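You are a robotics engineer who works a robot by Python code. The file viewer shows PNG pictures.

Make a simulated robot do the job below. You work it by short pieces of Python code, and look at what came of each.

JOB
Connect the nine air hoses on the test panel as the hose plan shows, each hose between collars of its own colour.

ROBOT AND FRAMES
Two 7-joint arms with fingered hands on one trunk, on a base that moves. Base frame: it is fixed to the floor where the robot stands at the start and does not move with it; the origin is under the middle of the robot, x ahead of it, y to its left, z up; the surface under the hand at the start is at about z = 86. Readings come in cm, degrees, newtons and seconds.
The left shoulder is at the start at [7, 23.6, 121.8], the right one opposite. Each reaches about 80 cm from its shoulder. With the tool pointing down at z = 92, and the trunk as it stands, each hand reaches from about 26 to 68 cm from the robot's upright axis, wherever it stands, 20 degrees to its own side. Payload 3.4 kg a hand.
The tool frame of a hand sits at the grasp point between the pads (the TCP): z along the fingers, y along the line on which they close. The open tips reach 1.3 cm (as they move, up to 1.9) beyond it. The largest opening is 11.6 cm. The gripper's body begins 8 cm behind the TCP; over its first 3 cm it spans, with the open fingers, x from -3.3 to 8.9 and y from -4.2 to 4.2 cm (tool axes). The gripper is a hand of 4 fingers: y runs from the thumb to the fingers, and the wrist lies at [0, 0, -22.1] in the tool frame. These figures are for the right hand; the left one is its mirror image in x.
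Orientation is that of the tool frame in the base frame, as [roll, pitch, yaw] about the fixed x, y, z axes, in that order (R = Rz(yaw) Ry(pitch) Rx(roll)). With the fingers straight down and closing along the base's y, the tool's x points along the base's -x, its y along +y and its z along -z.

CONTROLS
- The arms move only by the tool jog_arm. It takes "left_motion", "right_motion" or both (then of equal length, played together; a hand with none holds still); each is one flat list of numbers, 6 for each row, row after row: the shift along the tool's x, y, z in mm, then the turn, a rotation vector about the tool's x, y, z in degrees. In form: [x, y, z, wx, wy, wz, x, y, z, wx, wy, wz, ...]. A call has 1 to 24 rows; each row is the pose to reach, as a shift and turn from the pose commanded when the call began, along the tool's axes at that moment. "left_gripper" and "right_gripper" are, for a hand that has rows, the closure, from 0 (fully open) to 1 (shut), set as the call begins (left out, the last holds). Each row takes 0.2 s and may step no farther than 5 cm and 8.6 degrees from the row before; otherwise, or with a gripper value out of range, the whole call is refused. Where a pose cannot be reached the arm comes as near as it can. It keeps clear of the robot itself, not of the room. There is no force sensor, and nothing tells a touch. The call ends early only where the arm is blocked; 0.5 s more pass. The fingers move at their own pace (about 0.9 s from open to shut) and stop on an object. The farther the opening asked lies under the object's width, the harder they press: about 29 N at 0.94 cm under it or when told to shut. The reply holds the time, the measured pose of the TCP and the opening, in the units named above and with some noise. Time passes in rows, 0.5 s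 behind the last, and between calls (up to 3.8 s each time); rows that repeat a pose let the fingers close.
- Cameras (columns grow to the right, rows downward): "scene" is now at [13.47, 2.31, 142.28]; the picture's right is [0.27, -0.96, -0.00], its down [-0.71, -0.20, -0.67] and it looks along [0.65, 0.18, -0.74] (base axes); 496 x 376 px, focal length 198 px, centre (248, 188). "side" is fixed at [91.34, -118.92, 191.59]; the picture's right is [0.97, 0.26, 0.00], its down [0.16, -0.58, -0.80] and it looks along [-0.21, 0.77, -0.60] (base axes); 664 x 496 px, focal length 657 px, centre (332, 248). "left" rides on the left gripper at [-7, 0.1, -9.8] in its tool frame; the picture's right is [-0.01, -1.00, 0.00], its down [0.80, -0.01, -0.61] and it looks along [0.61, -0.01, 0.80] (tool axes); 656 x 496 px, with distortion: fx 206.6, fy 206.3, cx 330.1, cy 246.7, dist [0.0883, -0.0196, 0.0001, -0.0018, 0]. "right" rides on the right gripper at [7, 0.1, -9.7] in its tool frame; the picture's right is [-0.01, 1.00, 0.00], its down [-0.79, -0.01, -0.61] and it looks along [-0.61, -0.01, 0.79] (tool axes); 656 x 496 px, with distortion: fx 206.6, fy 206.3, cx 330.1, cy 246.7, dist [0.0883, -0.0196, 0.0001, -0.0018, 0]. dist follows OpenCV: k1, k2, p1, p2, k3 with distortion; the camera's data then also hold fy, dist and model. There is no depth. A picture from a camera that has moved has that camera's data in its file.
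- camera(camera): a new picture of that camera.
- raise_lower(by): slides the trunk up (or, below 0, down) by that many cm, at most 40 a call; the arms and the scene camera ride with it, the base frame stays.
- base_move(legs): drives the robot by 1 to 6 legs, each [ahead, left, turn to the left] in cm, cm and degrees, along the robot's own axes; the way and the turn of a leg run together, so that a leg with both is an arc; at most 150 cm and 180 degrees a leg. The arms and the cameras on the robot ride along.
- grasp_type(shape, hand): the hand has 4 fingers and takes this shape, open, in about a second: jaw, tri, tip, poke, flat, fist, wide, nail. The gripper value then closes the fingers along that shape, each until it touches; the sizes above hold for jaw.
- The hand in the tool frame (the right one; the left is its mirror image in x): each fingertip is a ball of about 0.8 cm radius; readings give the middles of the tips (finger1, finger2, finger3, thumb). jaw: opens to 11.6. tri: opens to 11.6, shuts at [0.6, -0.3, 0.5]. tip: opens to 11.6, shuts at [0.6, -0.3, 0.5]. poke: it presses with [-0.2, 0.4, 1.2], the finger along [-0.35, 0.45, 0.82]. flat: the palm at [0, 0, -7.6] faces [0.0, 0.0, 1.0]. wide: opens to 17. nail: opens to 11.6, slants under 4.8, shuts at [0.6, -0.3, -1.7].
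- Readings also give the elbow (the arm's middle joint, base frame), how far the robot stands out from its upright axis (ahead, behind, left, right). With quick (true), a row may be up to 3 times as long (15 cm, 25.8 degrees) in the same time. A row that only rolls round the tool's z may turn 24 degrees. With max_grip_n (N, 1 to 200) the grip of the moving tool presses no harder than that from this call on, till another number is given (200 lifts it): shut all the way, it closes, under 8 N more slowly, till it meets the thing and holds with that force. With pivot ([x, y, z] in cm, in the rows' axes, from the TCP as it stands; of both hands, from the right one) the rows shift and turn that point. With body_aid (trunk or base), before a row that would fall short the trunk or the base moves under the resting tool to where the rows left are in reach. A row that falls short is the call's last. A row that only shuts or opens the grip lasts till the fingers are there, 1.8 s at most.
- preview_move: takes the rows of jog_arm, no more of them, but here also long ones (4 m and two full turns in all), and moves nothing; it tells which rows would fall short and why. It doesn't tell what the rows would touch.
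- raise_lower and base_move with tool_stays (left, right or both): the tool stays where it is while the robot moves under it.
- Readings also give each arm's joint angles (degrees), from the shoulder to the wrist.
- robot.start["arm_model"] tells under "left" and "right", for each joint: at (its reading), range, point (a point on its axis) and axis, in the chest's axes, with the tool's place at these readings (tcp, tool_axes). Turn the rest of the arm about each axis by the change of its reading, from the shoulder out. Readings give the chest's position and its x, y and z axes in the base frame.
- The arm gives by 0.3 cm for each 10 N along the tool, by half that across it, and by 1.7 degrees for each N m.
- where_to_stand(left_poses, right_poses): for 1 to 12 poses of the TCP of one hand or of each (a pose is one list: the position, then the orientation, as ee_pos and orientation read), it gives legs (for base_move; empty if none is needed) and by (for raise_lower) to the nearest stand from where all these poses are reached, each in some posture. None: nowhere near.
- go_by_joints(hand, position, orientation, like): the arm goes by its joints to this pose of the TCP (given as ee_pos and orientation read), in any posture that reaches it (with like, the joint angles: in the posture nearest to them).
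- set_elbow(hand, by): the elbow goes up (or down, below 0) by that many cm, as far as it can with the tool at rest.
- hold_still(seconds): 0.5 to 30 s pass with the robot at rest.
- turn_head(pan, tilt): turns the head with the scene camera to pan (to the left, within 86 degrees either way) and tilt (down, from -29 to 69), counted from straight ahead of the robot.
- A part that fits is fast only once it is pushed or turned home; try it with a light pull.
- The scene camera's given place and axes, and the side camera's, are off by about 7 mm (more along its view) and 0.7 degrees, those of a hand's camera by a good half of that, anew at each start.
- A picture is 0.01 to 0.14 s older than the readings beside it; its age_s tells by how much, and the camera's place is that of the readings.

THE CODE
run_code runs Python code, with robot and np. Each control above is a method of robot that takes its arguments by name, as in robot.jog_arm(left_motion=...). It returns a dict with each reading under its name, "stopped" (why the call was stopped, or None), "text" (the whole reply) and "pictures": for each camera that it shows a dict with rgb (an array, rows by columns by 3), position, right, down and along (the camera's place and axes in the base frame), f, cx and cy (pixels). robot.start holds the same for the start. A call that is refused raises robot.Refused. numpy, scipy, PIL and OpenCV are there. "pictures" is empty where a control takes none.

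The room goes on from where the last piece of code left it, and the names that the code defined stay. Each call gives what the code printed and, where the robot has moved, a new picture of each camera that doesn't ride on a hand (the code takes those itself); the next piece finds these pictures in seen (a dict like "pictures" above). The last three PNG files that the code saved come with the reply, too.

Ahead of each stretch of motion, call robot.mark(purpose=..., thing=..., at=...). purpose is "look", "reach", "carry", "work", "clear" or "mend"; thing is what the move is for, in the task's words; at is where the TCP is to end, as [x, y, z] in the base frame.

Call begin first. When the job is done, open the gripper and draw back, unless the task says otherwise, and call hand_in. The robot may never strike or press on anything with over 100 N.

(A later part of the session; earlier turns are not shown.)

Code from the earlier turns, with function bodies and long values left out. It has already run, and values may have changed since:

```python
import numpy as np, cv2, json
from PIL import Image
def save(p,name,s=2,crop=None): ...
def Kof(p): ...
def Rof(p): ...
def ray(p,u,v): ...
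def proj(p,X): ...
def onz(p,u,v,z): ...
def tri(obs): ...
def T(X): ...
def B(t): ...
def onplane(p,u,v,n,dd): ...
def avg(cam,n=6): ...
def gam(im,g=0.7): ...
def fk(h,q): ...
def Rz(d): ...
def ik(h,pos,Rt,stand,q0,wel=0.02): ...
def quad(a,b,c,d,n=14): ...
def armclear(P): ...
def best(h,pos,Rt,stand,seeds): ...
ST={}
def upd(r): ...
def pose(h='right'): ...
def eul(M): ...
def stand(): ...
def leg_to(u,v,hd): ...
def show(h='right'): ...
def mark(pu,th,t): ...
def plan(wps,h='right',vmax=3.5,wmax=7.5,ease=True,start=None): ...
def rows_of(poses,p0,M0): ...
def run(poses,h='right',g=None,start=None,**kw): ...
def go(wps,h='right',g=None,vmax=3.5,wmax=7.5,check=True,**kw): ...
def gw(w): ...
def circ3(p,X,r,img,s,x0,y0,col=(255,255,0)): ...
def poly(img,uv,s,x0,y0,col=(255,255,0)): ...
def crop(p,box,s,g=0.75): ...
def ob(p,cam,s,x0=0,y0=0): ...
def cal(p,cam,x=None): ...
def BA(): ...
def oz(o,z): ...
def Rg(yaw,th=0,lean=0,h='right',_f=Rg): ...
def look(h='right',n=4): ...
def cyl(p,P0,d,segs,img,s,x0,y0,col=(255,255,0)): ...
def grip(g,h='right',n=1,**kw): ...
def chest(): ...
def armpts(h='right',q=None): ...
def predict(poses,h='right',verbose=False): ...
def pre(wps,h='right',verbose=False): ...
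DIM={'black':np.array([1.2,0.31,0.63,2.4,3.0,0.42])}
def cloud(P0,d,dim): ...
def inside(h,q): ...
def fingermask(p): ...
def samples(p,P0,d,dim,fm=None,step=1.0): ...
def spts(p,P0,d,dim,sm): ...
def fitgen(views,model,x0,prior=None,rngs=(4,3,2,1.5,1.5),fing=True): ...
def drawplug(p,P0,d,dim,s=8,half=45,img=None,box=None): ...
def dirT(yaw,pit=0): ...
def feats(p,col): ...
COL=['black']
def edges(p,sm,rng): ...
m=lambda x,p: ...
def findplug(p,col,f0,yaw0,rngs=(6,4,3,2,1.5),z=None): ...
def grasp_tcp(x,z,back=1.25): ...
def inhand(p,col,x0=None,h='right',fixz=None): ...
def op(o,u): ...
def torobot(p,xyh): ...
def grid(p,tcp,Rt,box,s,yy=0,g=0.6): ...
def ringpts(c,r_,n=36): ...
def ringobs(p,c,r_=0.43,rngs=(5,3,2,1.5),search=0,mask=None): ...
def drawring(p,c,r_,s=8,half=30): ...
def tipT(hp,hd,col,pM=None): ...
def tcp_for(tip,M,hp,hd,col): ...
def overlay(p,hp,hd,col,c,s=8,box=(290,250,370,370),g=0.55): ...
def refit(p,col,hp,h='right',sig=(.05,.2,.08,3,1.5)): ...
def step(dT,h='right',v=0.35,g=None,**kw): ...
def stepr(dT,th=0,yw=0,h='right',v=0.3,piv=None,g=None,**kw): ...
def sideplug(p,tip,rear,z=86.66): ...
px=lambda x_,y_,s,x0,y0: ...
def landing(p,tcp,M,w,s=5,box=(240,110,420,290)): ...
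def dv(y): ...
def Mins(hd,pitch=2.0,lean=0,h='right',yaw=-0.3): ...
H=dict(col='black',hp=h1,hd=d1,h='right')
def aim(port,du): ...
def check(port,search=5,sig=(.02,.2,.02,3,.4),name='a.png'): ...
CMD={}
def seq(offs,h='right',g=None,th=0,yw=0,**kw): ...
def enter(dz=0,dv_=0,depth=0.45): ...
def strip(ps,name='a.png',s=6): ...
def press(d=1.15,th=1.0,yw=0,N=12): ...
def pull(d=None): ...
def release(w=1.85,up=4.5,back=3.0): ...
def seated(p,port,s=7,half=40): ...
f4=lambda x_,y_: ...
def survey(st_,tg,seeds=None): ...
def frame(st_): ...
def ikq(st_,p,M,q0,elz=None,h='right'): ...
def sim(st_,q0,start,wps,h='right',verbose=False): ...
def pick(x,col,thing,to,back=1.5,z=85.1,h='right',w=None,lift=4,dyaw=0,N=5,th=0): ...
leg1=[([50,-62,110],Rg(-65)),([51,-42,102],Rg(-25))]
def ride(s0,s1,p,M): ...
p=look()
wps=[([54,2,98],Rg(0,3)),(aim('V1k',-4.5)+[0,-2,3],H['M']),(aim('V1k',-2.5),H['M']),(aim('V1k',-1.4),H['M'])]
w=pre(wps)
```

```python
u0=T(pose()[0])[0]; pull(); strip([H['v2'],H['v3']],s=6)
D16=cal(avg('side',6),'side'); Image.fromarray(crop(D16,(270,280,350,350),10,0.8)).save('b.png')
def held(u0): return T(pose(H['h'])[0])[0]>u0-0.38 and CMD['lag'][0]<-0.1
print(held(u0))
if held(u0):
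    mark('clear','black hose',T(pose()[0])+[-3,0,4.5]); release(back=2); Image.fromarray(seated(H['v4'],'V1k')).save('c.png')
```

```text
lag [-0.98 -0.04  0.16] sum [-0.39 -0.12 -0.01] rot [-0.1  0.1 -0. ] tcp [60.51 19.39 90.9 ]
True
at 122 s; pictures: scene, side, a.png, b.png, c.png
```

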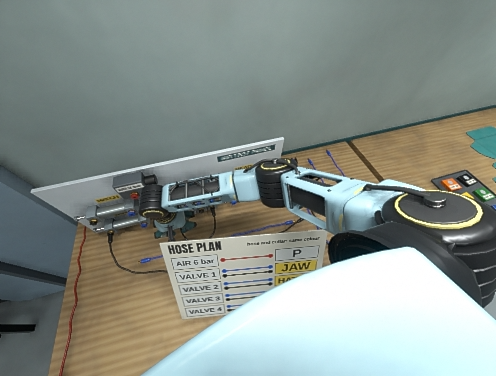

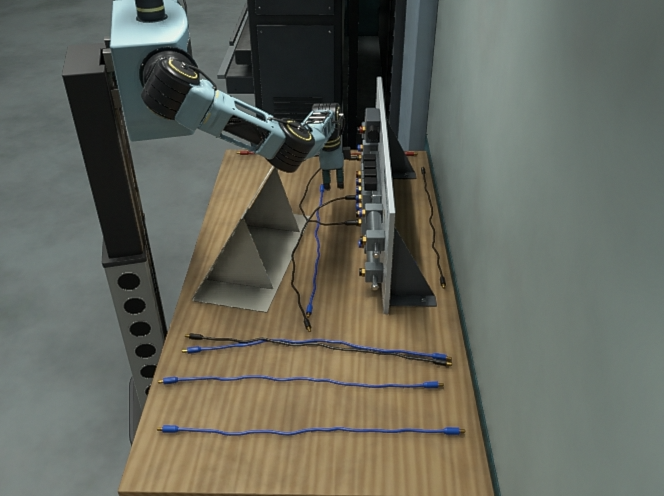

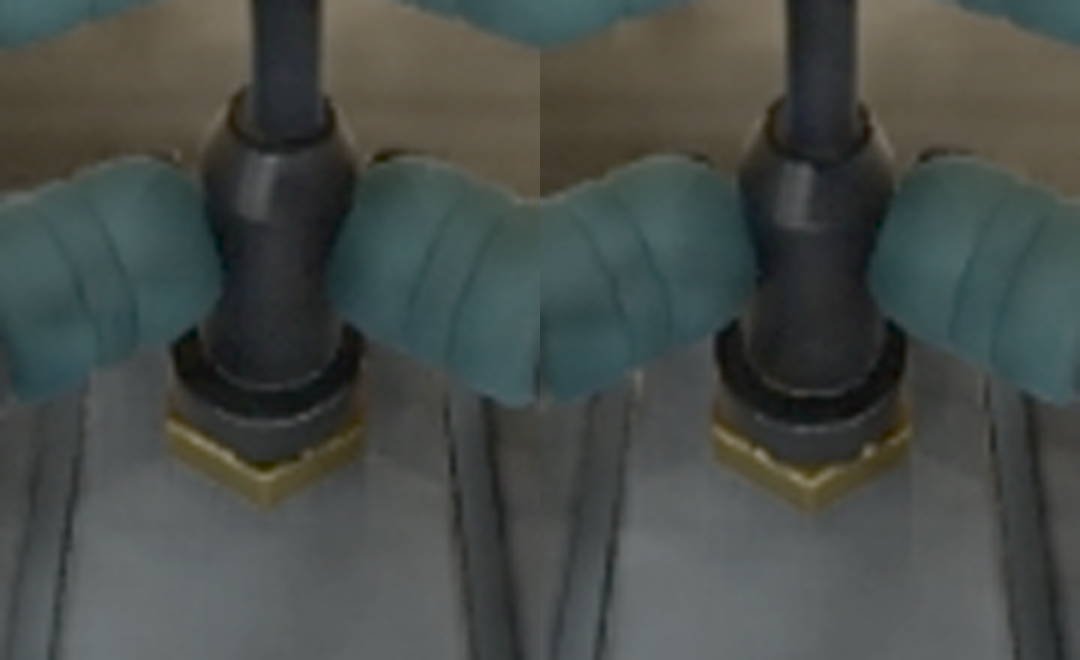

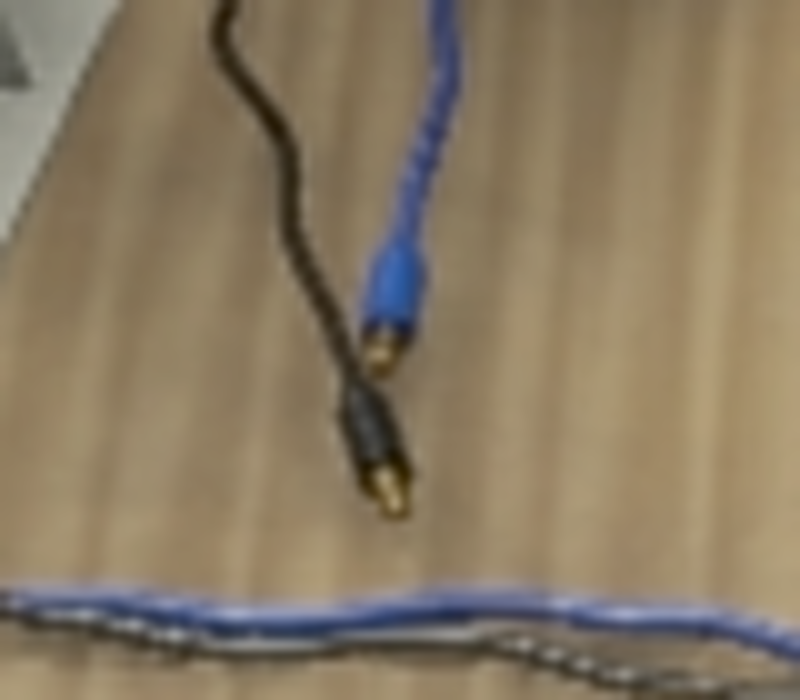

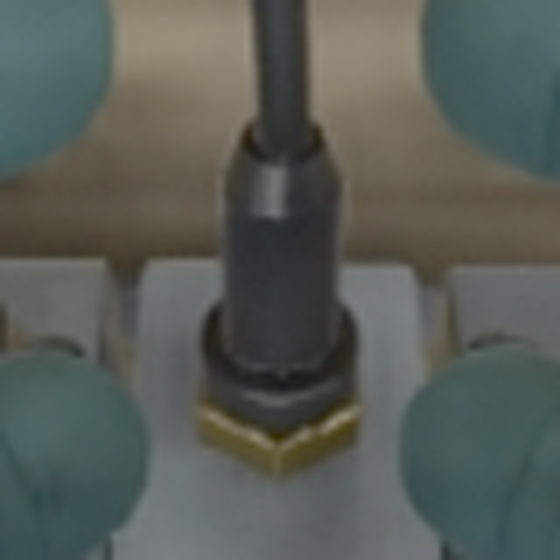

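```python
x=sideplug(D16,px(396,520,10,270,280),px(356,385,10,270,280)); print(x)
mark('reach','second black hose, other end',grasp_tcp(x,85.1,1.5))
wps=[([55,5,99],Rg(-15,2)),([52.5,-15,96],Rg(-60)),(grasp_tcp(x,89.8,1.5),Rg(x[2]))]
w=pre(wps); print(w); r=go(wps); show()
R33=look(); x,im=findplug(R33,'black',x,x[2]); Image.fromarray(np.hstack([cv2.resize(im,(900,900)),landing(R33,grasp_tcp(x,85.1,1.45),Rg(x[2]),1.9)])).save('a.png')
```

```text
[ 52.23 -27.26 -76.  ]
(array([5.71, 6.92]), array([ 28.,  80., -77., 108.,  60., -49.,  40.]), np.float64(0.0))
t 126.4 right tcp(T) [ 51.8  -24.17  89.61] w 1.87 q [ 25.  79. -74. 108.  60. -49.  38.] el [ 36. -40. 133.] stand [ 13.    5.7  14.8 139.4]
plug [ 52.3  -27.39 -73.82] rms 0.41
at 126 s; pictures: scene, side, a.png
```

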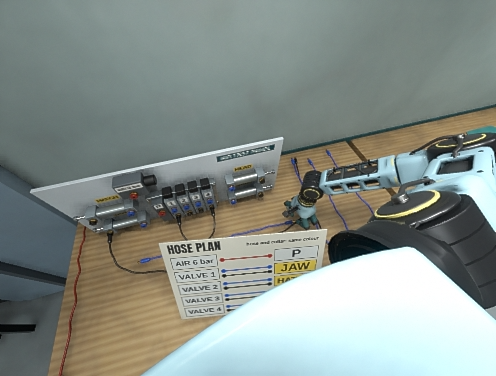

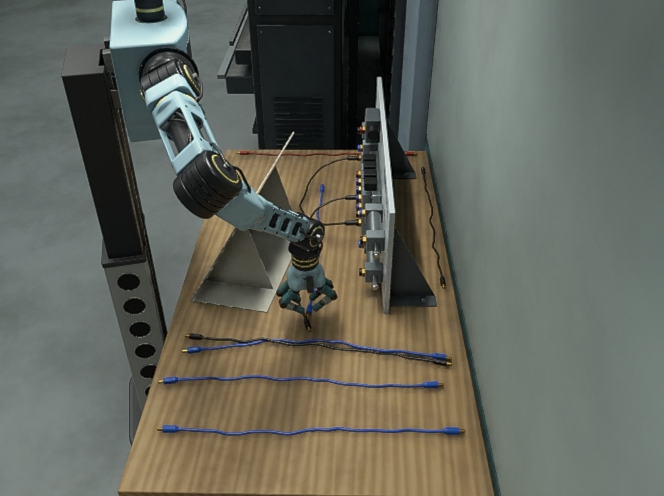

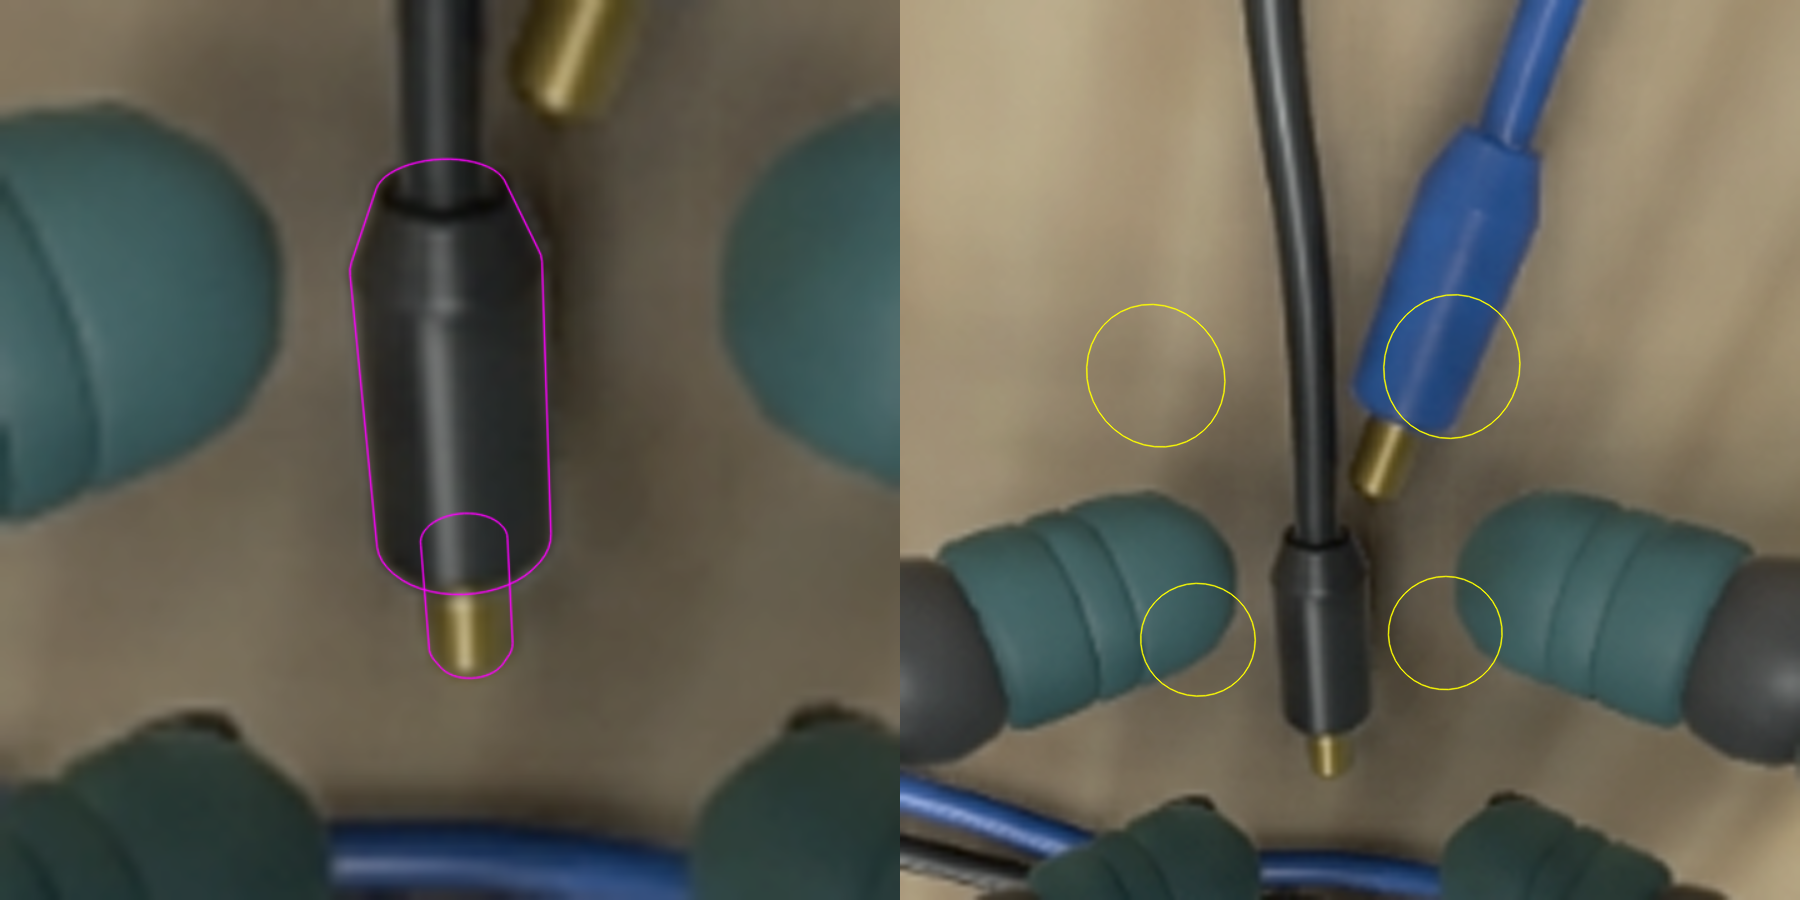

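```python
DIM['blue']=np.array([1.2,0.35,0.75,2.4,3.2,0.5]); COL[0]='blue'
f0=T(onz(R33,*px(1408-900,405,5,240,110),86.75)); m=lambda x,p:(B([x[0],x[1],86.0+x[5]]),dirT(x[2]),x[3:9])
xb,sd,e=fitgen([R33],m,np.r_[f0[:2],-95,DIM['blue']],prior=lambda x:(x[3:]-DIM['blue'])/0.1,rngs=(6,5,4,3,2,1.5)); print(xb,e); ib=drawplug(R33,*m(xb,R33))
def at_lead(lead,yaw,th,z=86.8,h='right'):
    M=Rg(yaw,th,0,h); return np.r_[lead,z]-T(M@np.array([-1.9 if h=='right' else 1.9,0,-1.7])),M
y=x[2]; lead=x[:2]-1.4*dv(y); side=dv(y-90)
wps=[at_lead(lead,y,-24,88.6),at_lead(lead,y,-24,86.9),at_lead(lead+side*2.7-dv(y)*0.15,y-10,-24,86.9),at_lead(lead+side*5.2-dv(y)*0.6,y-20,-14,86.9)]
print(pre(wps)); r=go(wps,vmax=1.2,wmax=6); show()
R34=look(); save(R34,'right.png',2); Image.fromarray(ib).save('b.png')
```

```text
[ 52.09 -22.51 -94.69   1.26   0.32   0.66   2.46   3.15   0.32] 0.2262878843560049
(array([ 7.69, 13.62]), array([ 13.,  82., -74., 101.,  76., -25.,  37.]), np.float64(0.0))
t 129.3 right tcp(T) [ 47.04 -24.38  85.73] w 1.85 q [ 16.  82. -78. 102.  75. -24.  39.] el [ 35. -41. 133.] stand [ 13.    5.7  14.8 139.4]
at 129 s; pictures: scene, side, right.png, b.png
```

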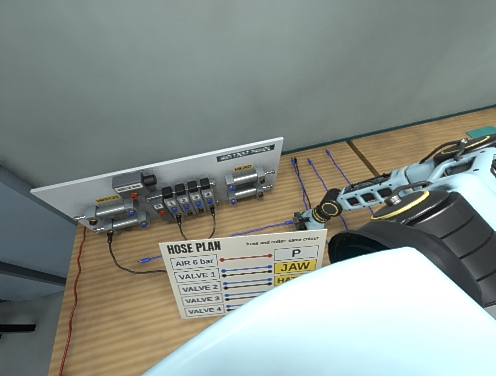

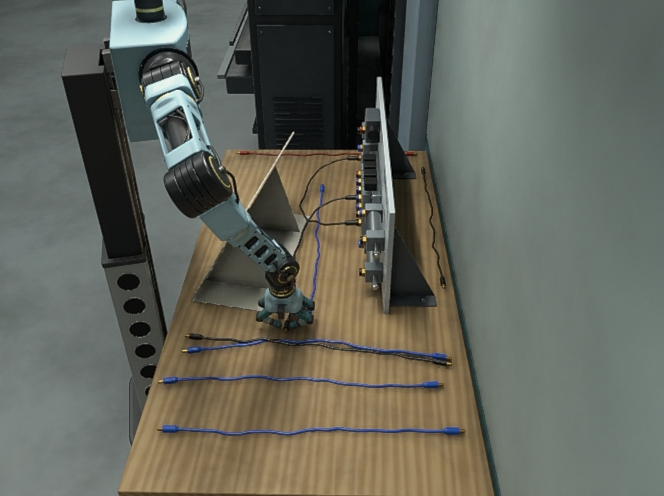

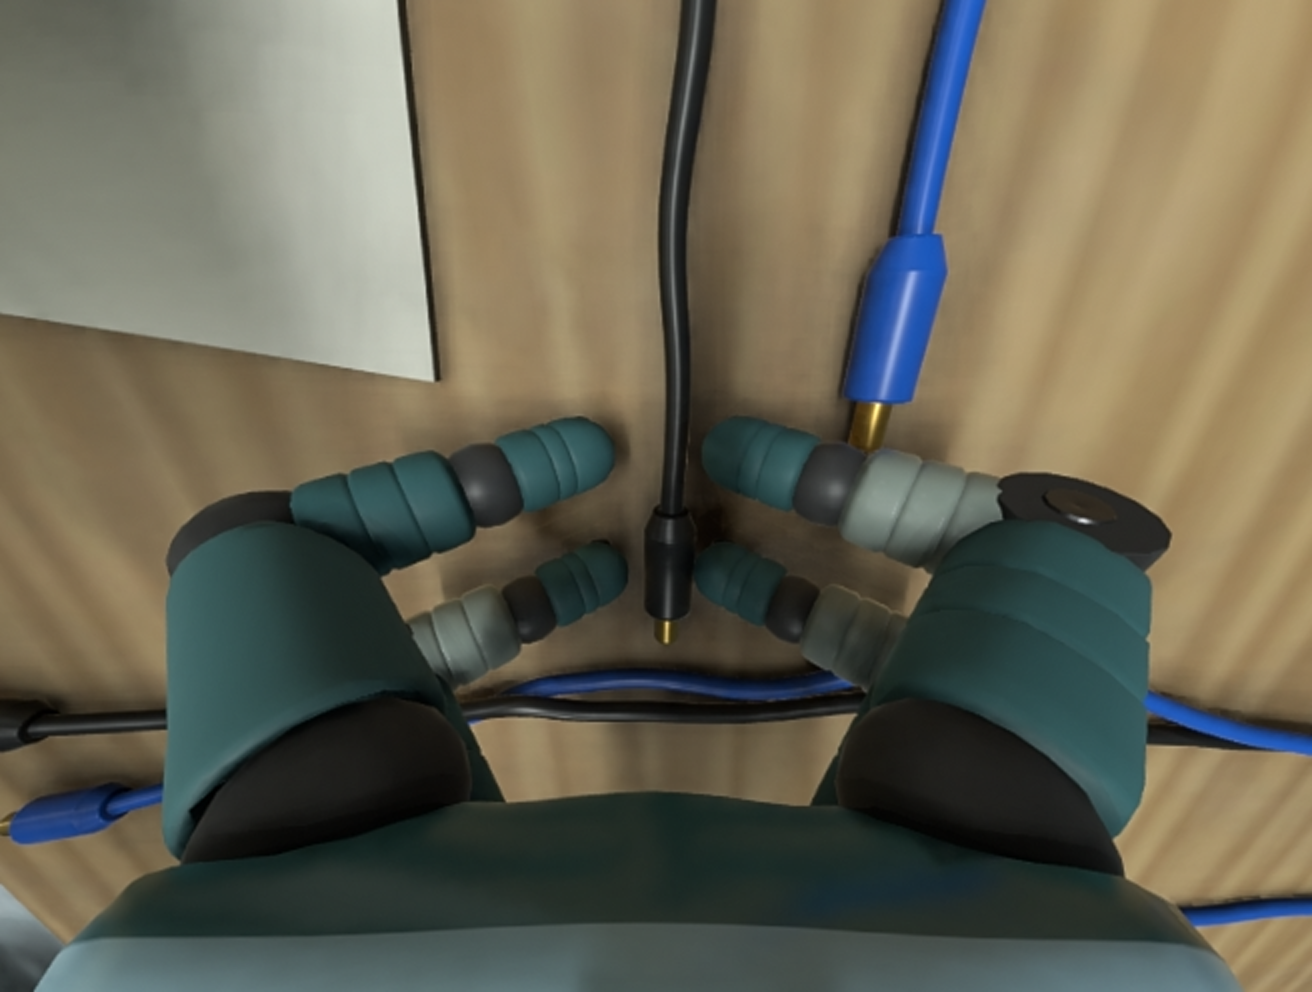

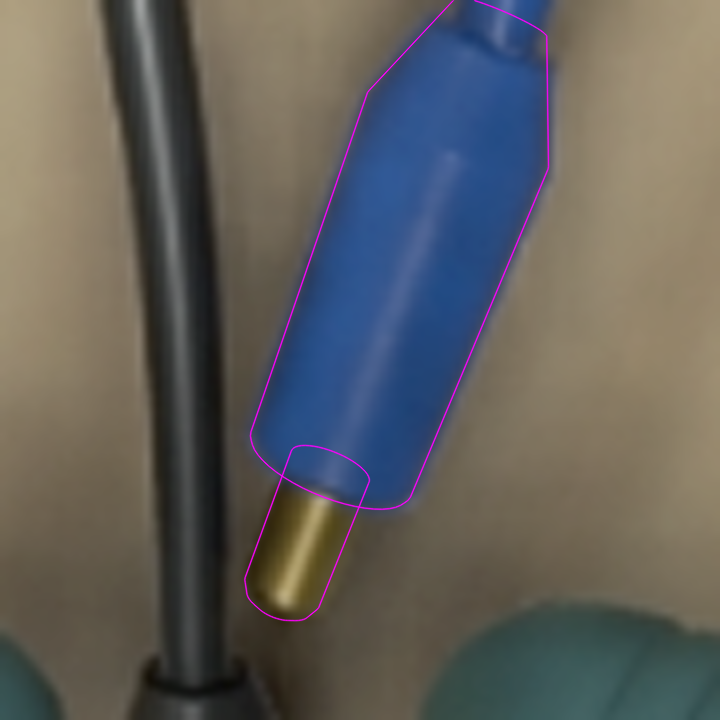

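```python
DIM['blue']=DIM['black'].copy(); DIM['red']=DIM['black'].copy()
def pick(x,col,thing,to,back=1.5,z=85.08,h='right',w=None,lift=4,dyaw=0,N=5,th=0,via=True):
    tc,M=at_lead(x[:2]-back*dv(x[2]),x[2]+dyaw,th,z+1.7,h)
    go(([(tc+[0,0,1.6],M)] if via else [])+[(tc,M)],h,g=None if w is None else gw(w),vmax=1.3,wmax=5,check=False); print('down err',T(pose(h)[0])-tc)
    a_=look(h); grip(1.0,h,max_grip_n=N); b_=look(h); print(ST[h+'_fingertips'])
    mark('carry',thing,to)
    p,M=pose(h); go([(T(p)+[0,0,lift],M)],h,vmax=1.0,check=False); c_=look(h); print(ST[h+'_fingertips'])
    hp,hd,i1=inhand(c_,col,[(-1 if h=='right' else 1)*(1.9+back),0,-1.5,-dyaw*0.7,0],h); H.update(col=col,hp=hp,hd=hd,h=h,ref=c_)
    Image.fromarray(np.hstack([crop(p,(270,170,390,330),4) for p in (a_,b_)]+[i1])).save('a.png')
def fromimg(p,front,rear,s=2):
    a_,b_=T(onz(p,*px(*front,s,0,0),86.66)),T(onz(p,*px(*rear,s,0,0),86.66)); d=(a_-b_)[:2]; d/=np.linalg.norm(d); return np.r_[a_[:2]-1.3*d,np.degrees(np.arctan2(d[1],d[0]))]
x=fromimg(R34,(665,643),(671,512)); print(x); x,im=findplug(R34,'black',x,x[2])
pick(x,'black','second black hose, other end',[61,-13.3,90.5],via=False)
```

```text
[ 47.1  -28.1  -95.71]
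plug [ 47.12 -28.04 -94.96] rms 0.3
down err [-0.13 -0.18  0.08]
[[1.87, 0.95, -1.65], [-1.89, 1.21, -1.85], [-1.9, -1.36, -1.81], [1.89, -0.8, -1.69]]
[[1.87, 0.95, -1.65], [-1.89, 1.21, -1.85], [-1.9, -1.36, -1.81], [1.89, -0.8, -1.69]]
inhand [-3.2   0.   -1.51 -0.72 -0.81] sd [0.05 0.01 0.03 0.17 0.6 ] rms 0.19
at 134 s; pictures: scene, side, a.png
```

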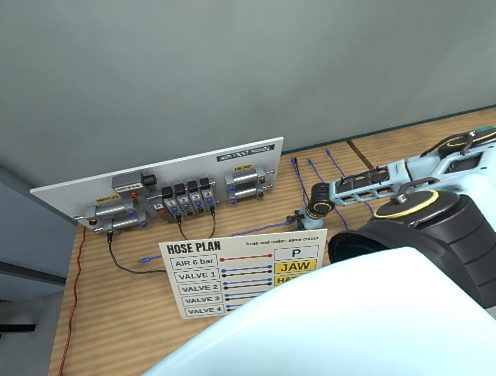

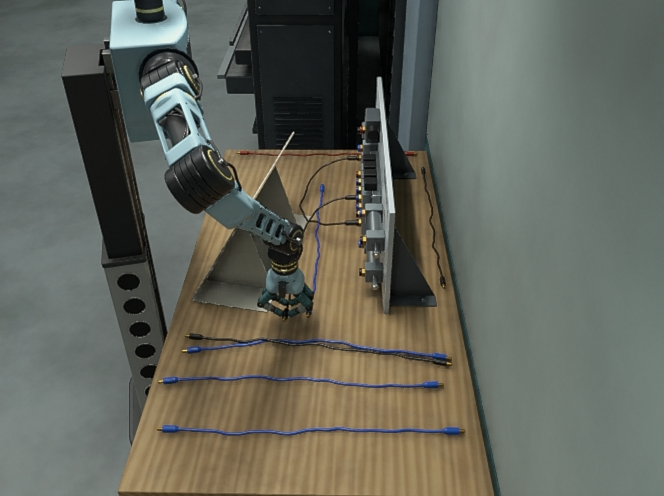

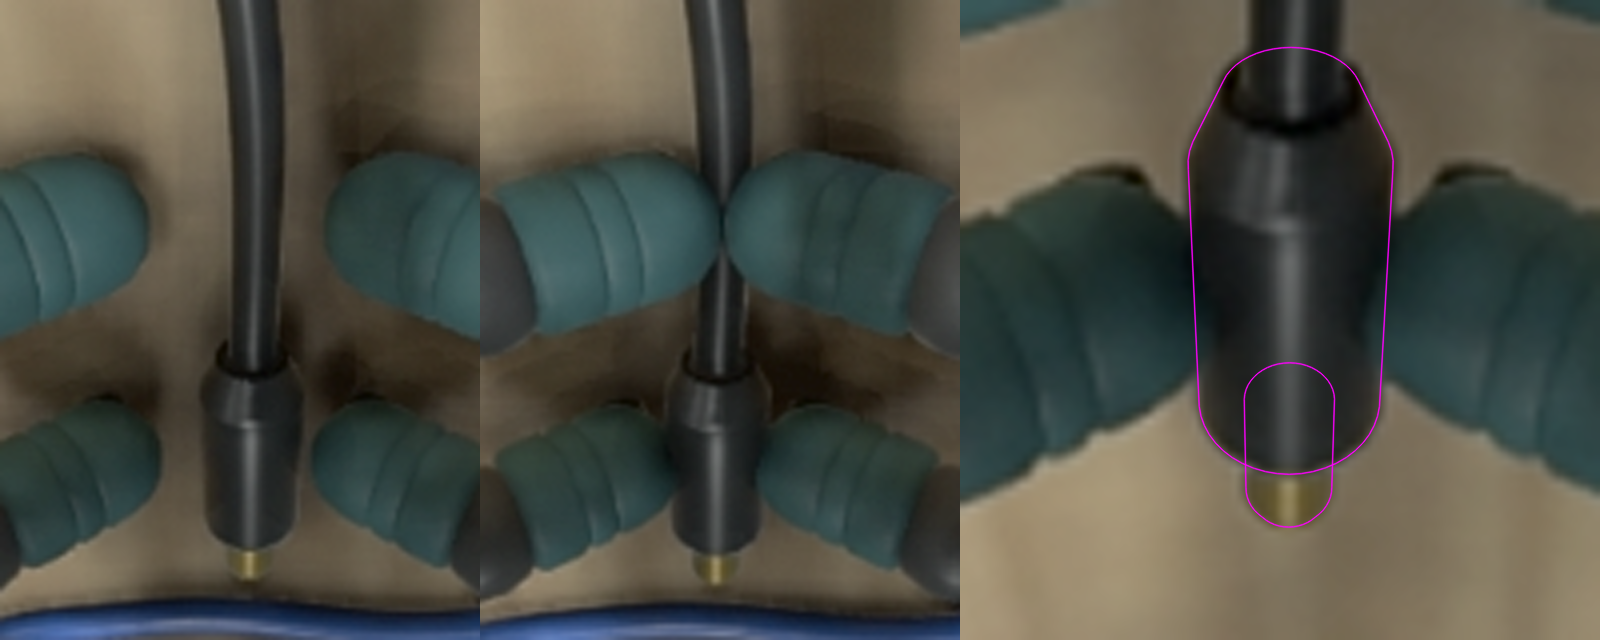

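```python
H['M']=Mins(H['hd'],2.5)
wps=[([51.5,-20,91],Rg(-55)),(aim('JAWk',-4),H['M']),(aim('JAWk',-1.4),H['M'])]
w=pre(wps); print(w)
r=go(wps,vmax=2.5,wmax=7); show(); check('JAWk')
D16=cal(avg('side',6),'side'); Image.fromarray(crop(D16,(320,240,390,300),12,0.7)).save('b.png')
```

```text
hand yaw,tilt [0.42 3.31]
(array([4.93, 7.67]), array([ 43.,  61., -82., 100.,  56., -60., -29.]), np.float64(0.0))
t 137.8 right tcp(T) [ 58.68 -13.28  90.25] w 0.29 q [ 42.  61. -81. 101.  56. -61. -28.] el [ 42. -35. 128.] stand [ 13.    5.7  14.8 139.3]
inhand [-3.19  0.06 -1.51 -0.19 -1.24] rms 0.27
ring [ 64.25 -13.32  91.96] r 0.451 w 0.99 tip [ 62.98 -13.2   91.99] tip-ring [-1.27  0.12  0.03] dir [1.   0.   0.04]
at 138 s; pictures: scene, side, a.png, b.png
```

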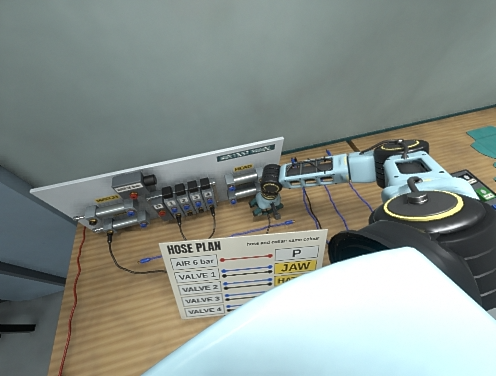

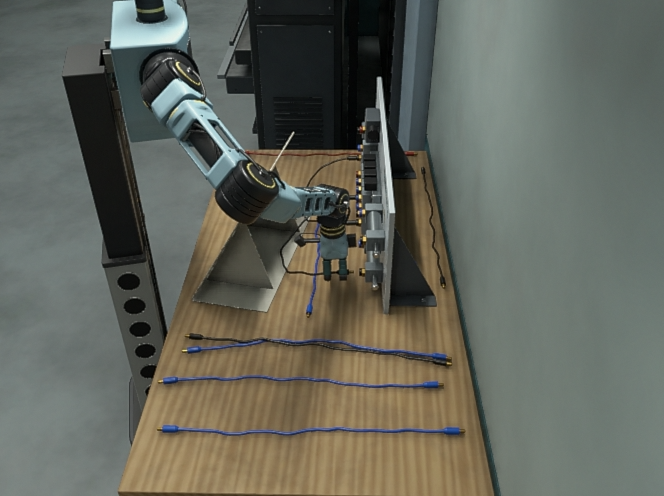

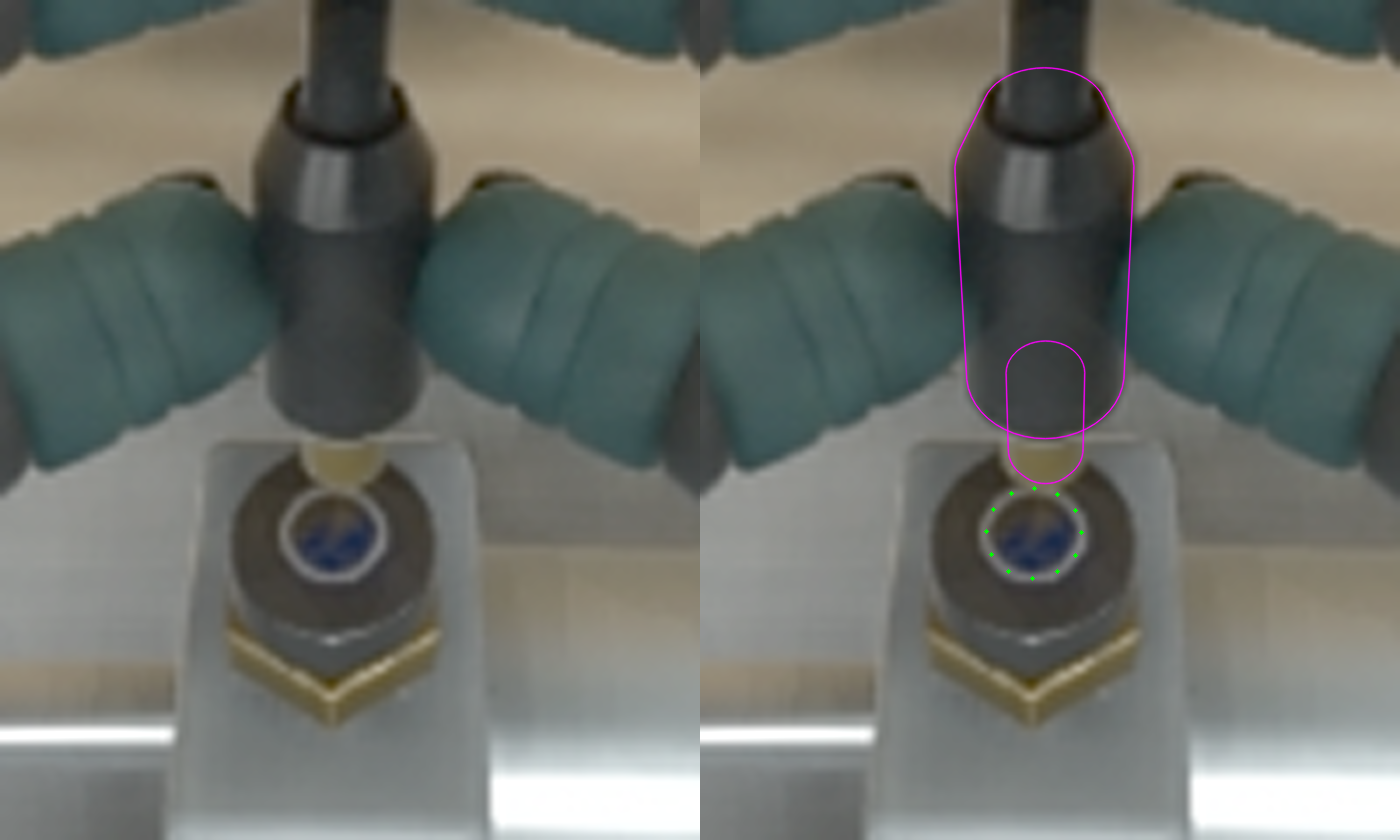

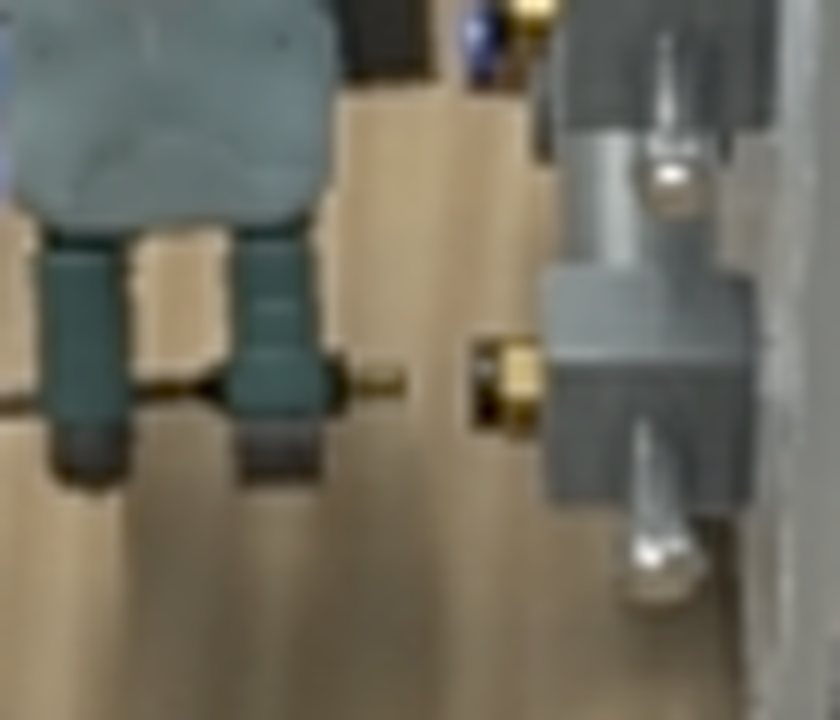

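```python
def pull(d=None):
    h=H['h']; d=max(CMD['lag'][0],0)+0.3 if d is None else d
    seq([[-d*f,0,0] for f in(0.3,0.7,1.0)],h,g=1.0,max_grip_n=4); H['v3']=look(h)
def plugin(port,thing,dz=-0.04,th=1.0,yw=0,d=1.08):
    h=H['h']; mark('work',thing,aim(port,1.2)); enter(dz=dz,depth=0.5)
    if CMD['lag'][0]>0.3: print('resists at the mouth'); strip([H['view'],H['v1']]); return False
    press(d,th,yw); u0=T(pose(h)[0])[0]; print('tip depth',tipT(H['hp'],H['hd'],H['col'],pose(h))-H['c']); pull(); strip([H['v1'],H['v2'],H['v3']]); print('pulled back',u0-T(pose(h)[0])[0])
    return T(pose(h)[0])[0]>u0-0.3 and CMD['lag'][0]<-0.05
print(plugin('JAWk','black hose into JAW black collar',th=1.5))
```

```text
lag [ 0.29  0.01 -0.08] sum [ 0.29  0.01 -0.08] rot [ 0.09 -0.1  -0.2 ] tcp [ 60.16 -13.41  90.26]
lag [ 0.59 -0.07 -0.02] sum [ 0.88 -0.06 -0.1 ] rot [0.1 0.  0.1] tcp [ 60.69 -13.34  90.2 ]
tip depth [0.7  0.07 0.1 ]
lag [-0.43  0.14  0.08] sum [ 0.45  0.08 -0.02] rot [0. 0. 0.] tcp [ 59.95 -13.48  90.12]
pulled back 0.7475873126961474
False
at 143 s; pictures: scene, side, a.png
```

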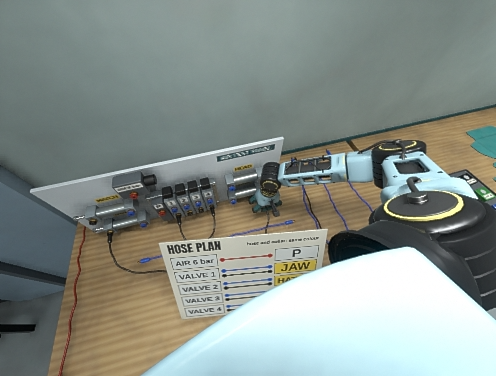

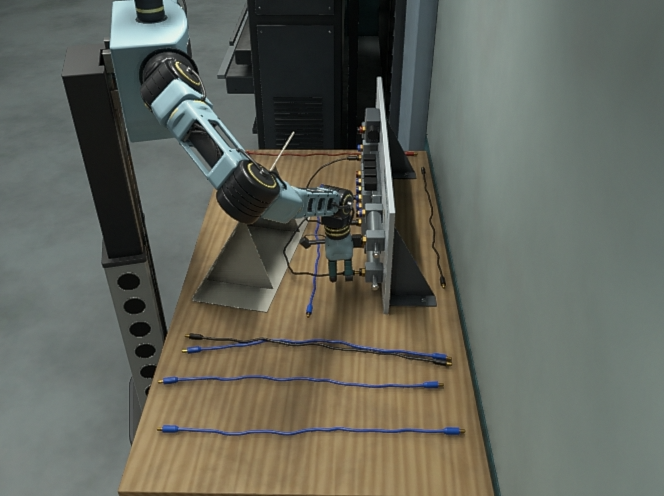

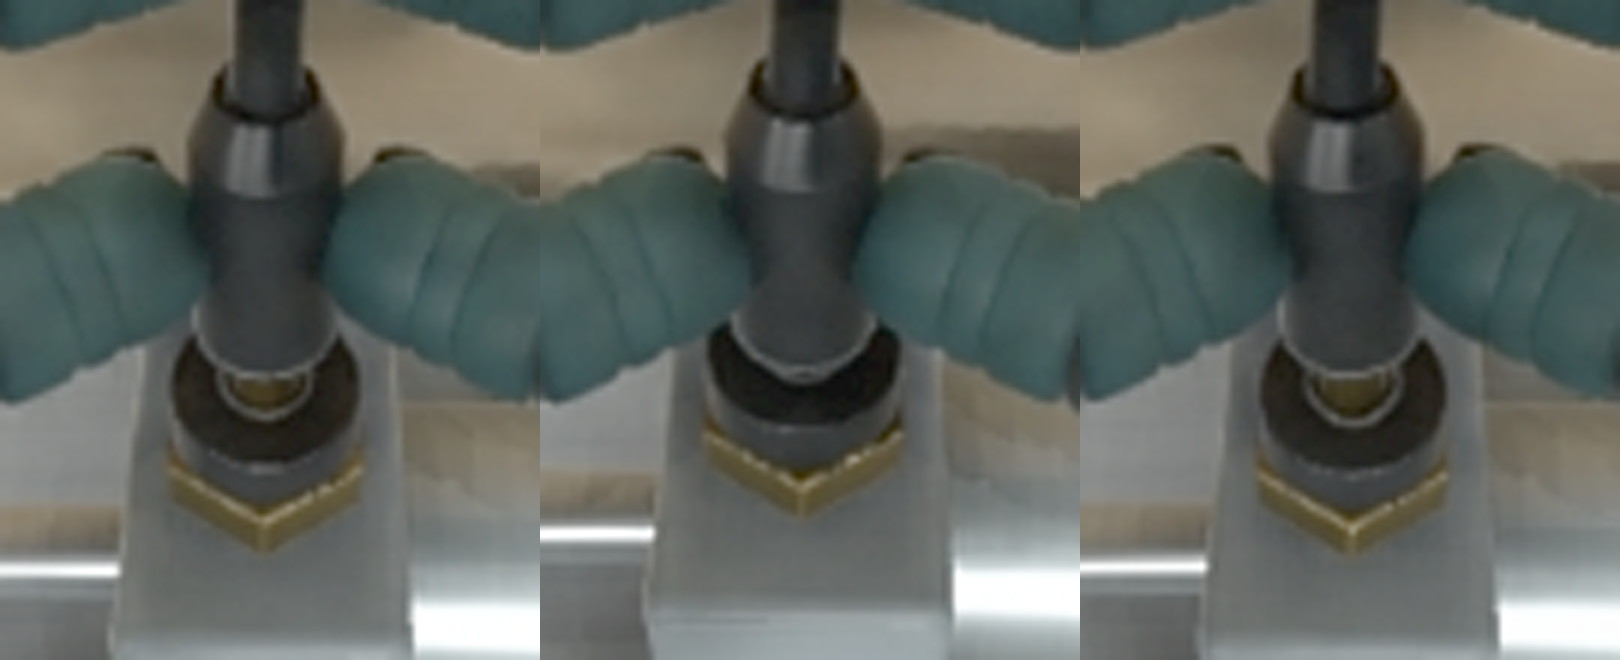

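```python
print(stand(),ST['chest position'])
CMD['lag']=np.zeros(3)
press(1.55,0,0); print('tip depth',tipT(H['hp'],H['hd'],H['col'])-H['c'],stand(),ST['chest position']); strip([H['v3'],H['v2']])
```

```text
(np.float64(12.974755616016424), np.float64(5.697632552617821), np.float64(14.830000000000002), 139.31) [11.41, 8.51, 139.31]
lag [ 0.78 -0.09 -0.07] sum [ 0.78 -0.09 -0.07] rot [-0.23 -0.3  -0.3 ] tcp [ 60.71 -13.39  90.19]
tip depth [0.71 0.04 0.11] (np.float64(12.965064166746915), np.float64(5.700097468652195), np.float64(14.73), 139.25) [10.9, 8.55, 139.25]
at 144 s; pictures: scene, side, a.png
```

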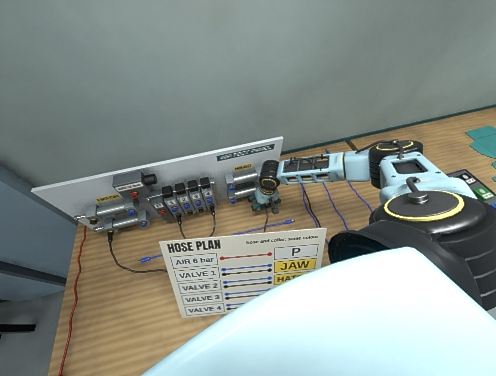

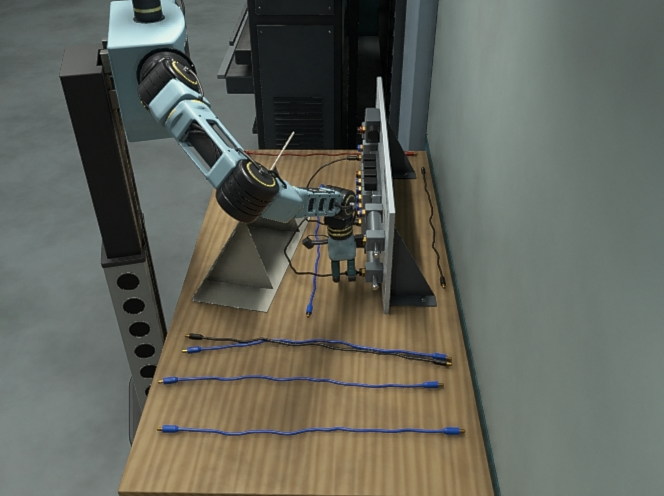

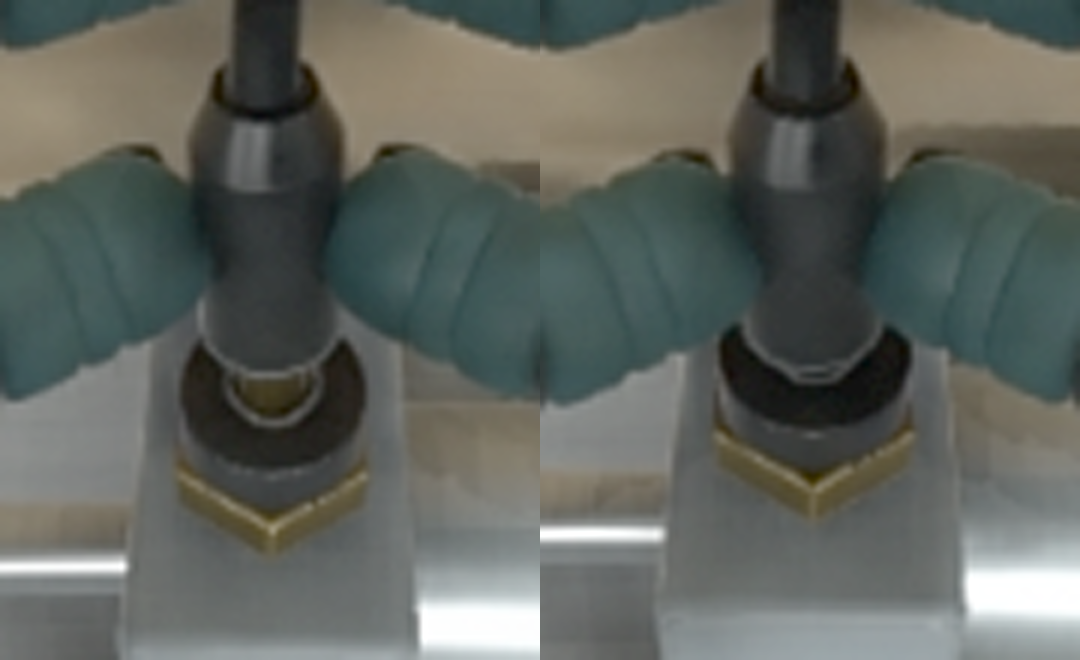

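```python
seq([[0.15,0,0],[0.3,0,0]],th=-1.0); H['v2']=look(); print('tip depth',tipT(H['hp'],H['hd'],H['col'])-H['c'],ST['chest position']); strip([H['v3'],H['v2']])
```

```text
lag [-0.26 -0.02 -0.06] sum [ 0.52 -0.11 -0.13] rot [ 0.2 -0.2 -0.1] tcp [ 61.24 -13.37  90.3 ]
tip depth [1.26 0.07 0.16] [10.92, 8.52, 139.25]
at 145 s; pictures: scene, side, a.png
```

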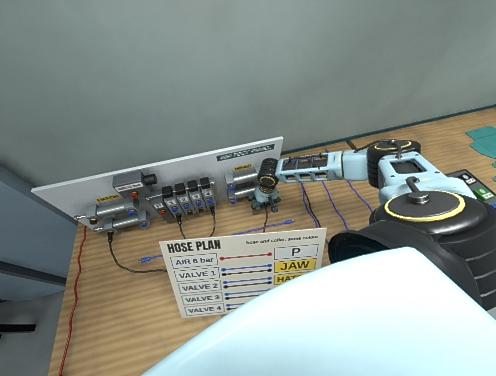

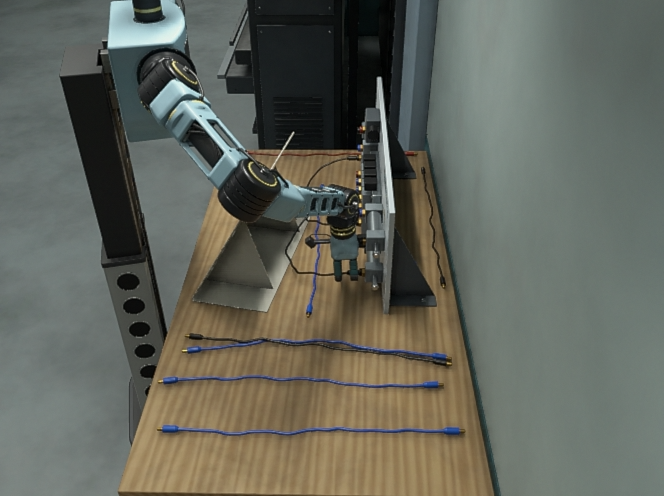

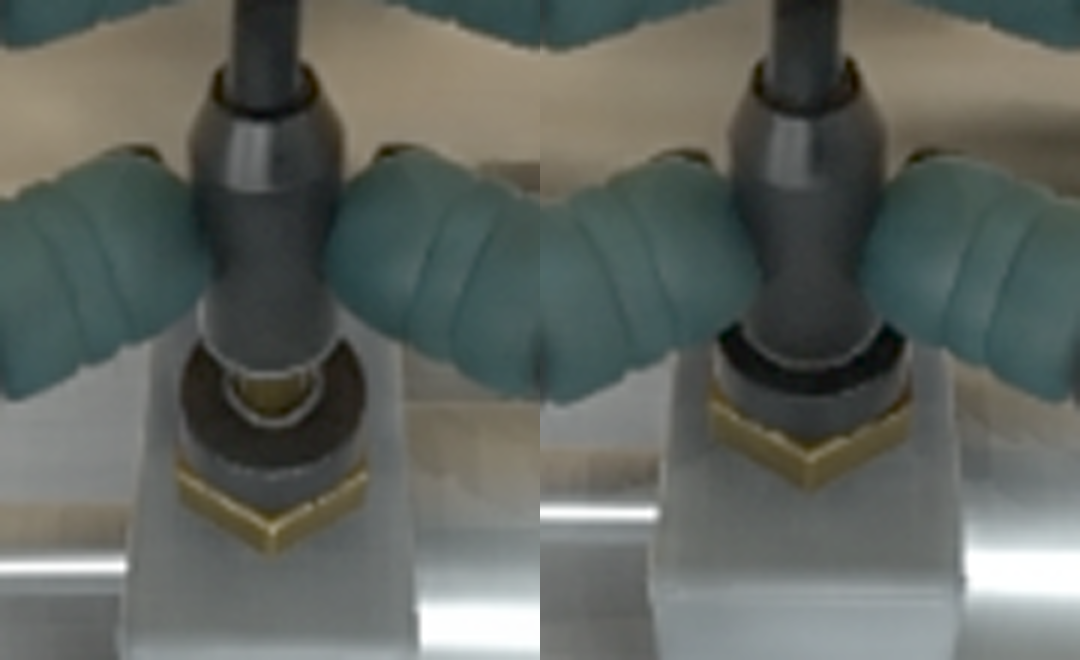

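```python
u0=T(pose()[0])[0]; pull(0.85); print(u0-T(pose()[0])[0],ST['chest position']); strip([H['v2'],H['v3']])
```

```text
lag [-0.72 -0.01 -0.02] sum [-0.2  -0.13 -0.15] rot [-0.18  0.1   0.2 ] tcp [ 61.11 -13.36  90.32]
0.13091867257237055 [11.33, 8.54, 139.38]
at 146 s; pictures: scene, side, a.png
```

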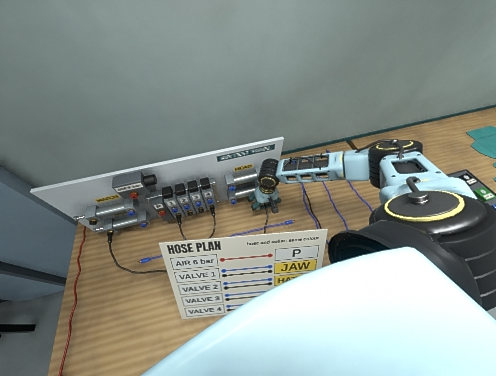

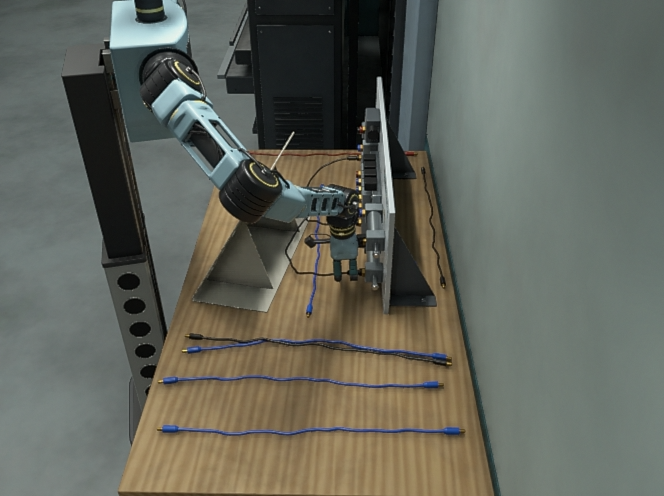

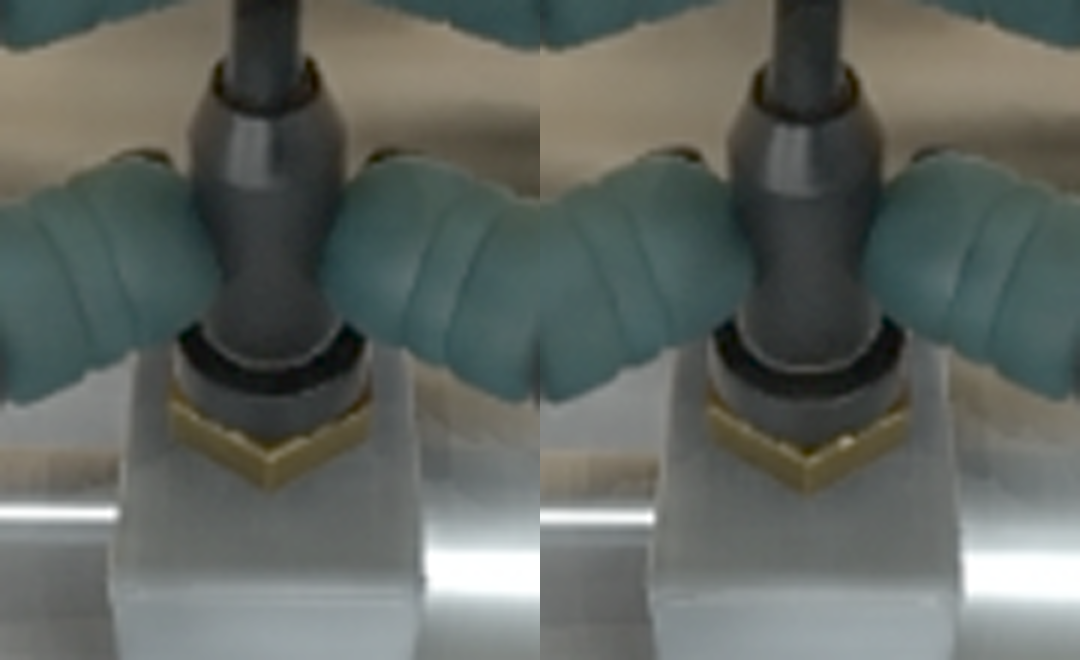

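```python
u0=T(pose()[0])[0]; pull(0.32); print(u0-T(pose()[0])[0],ST['chest position']); strip([H['v2'],H['v3']])
if u0-T(pose()[0])[0]<0.2:
    mark('clear','black hose',T(pose()[0])+[-3,0,4.5]); release(); print(ST['chest position']); Image.fromarray(seated(H['v4'],'JAWk')).save('c.png')
D16=cal(avg('side',6),'side'); Image.fromarray(crop(D16,(150,250,480,450),4,0.8)).save('b.png')
```

```text
lag [-0.25  0.03  0.17] sum [-0.45 -0.09  0.02] rot [0.11 0.2  0.1 ] tcp [ 61.04 -13.39  90.15]
0.07047327578893459 [11.47, 8.61, 139.39]
[11.38, 8.52, 139.29]
at 149 s; pictures: scene, side, a.png, c.png, b.png
```

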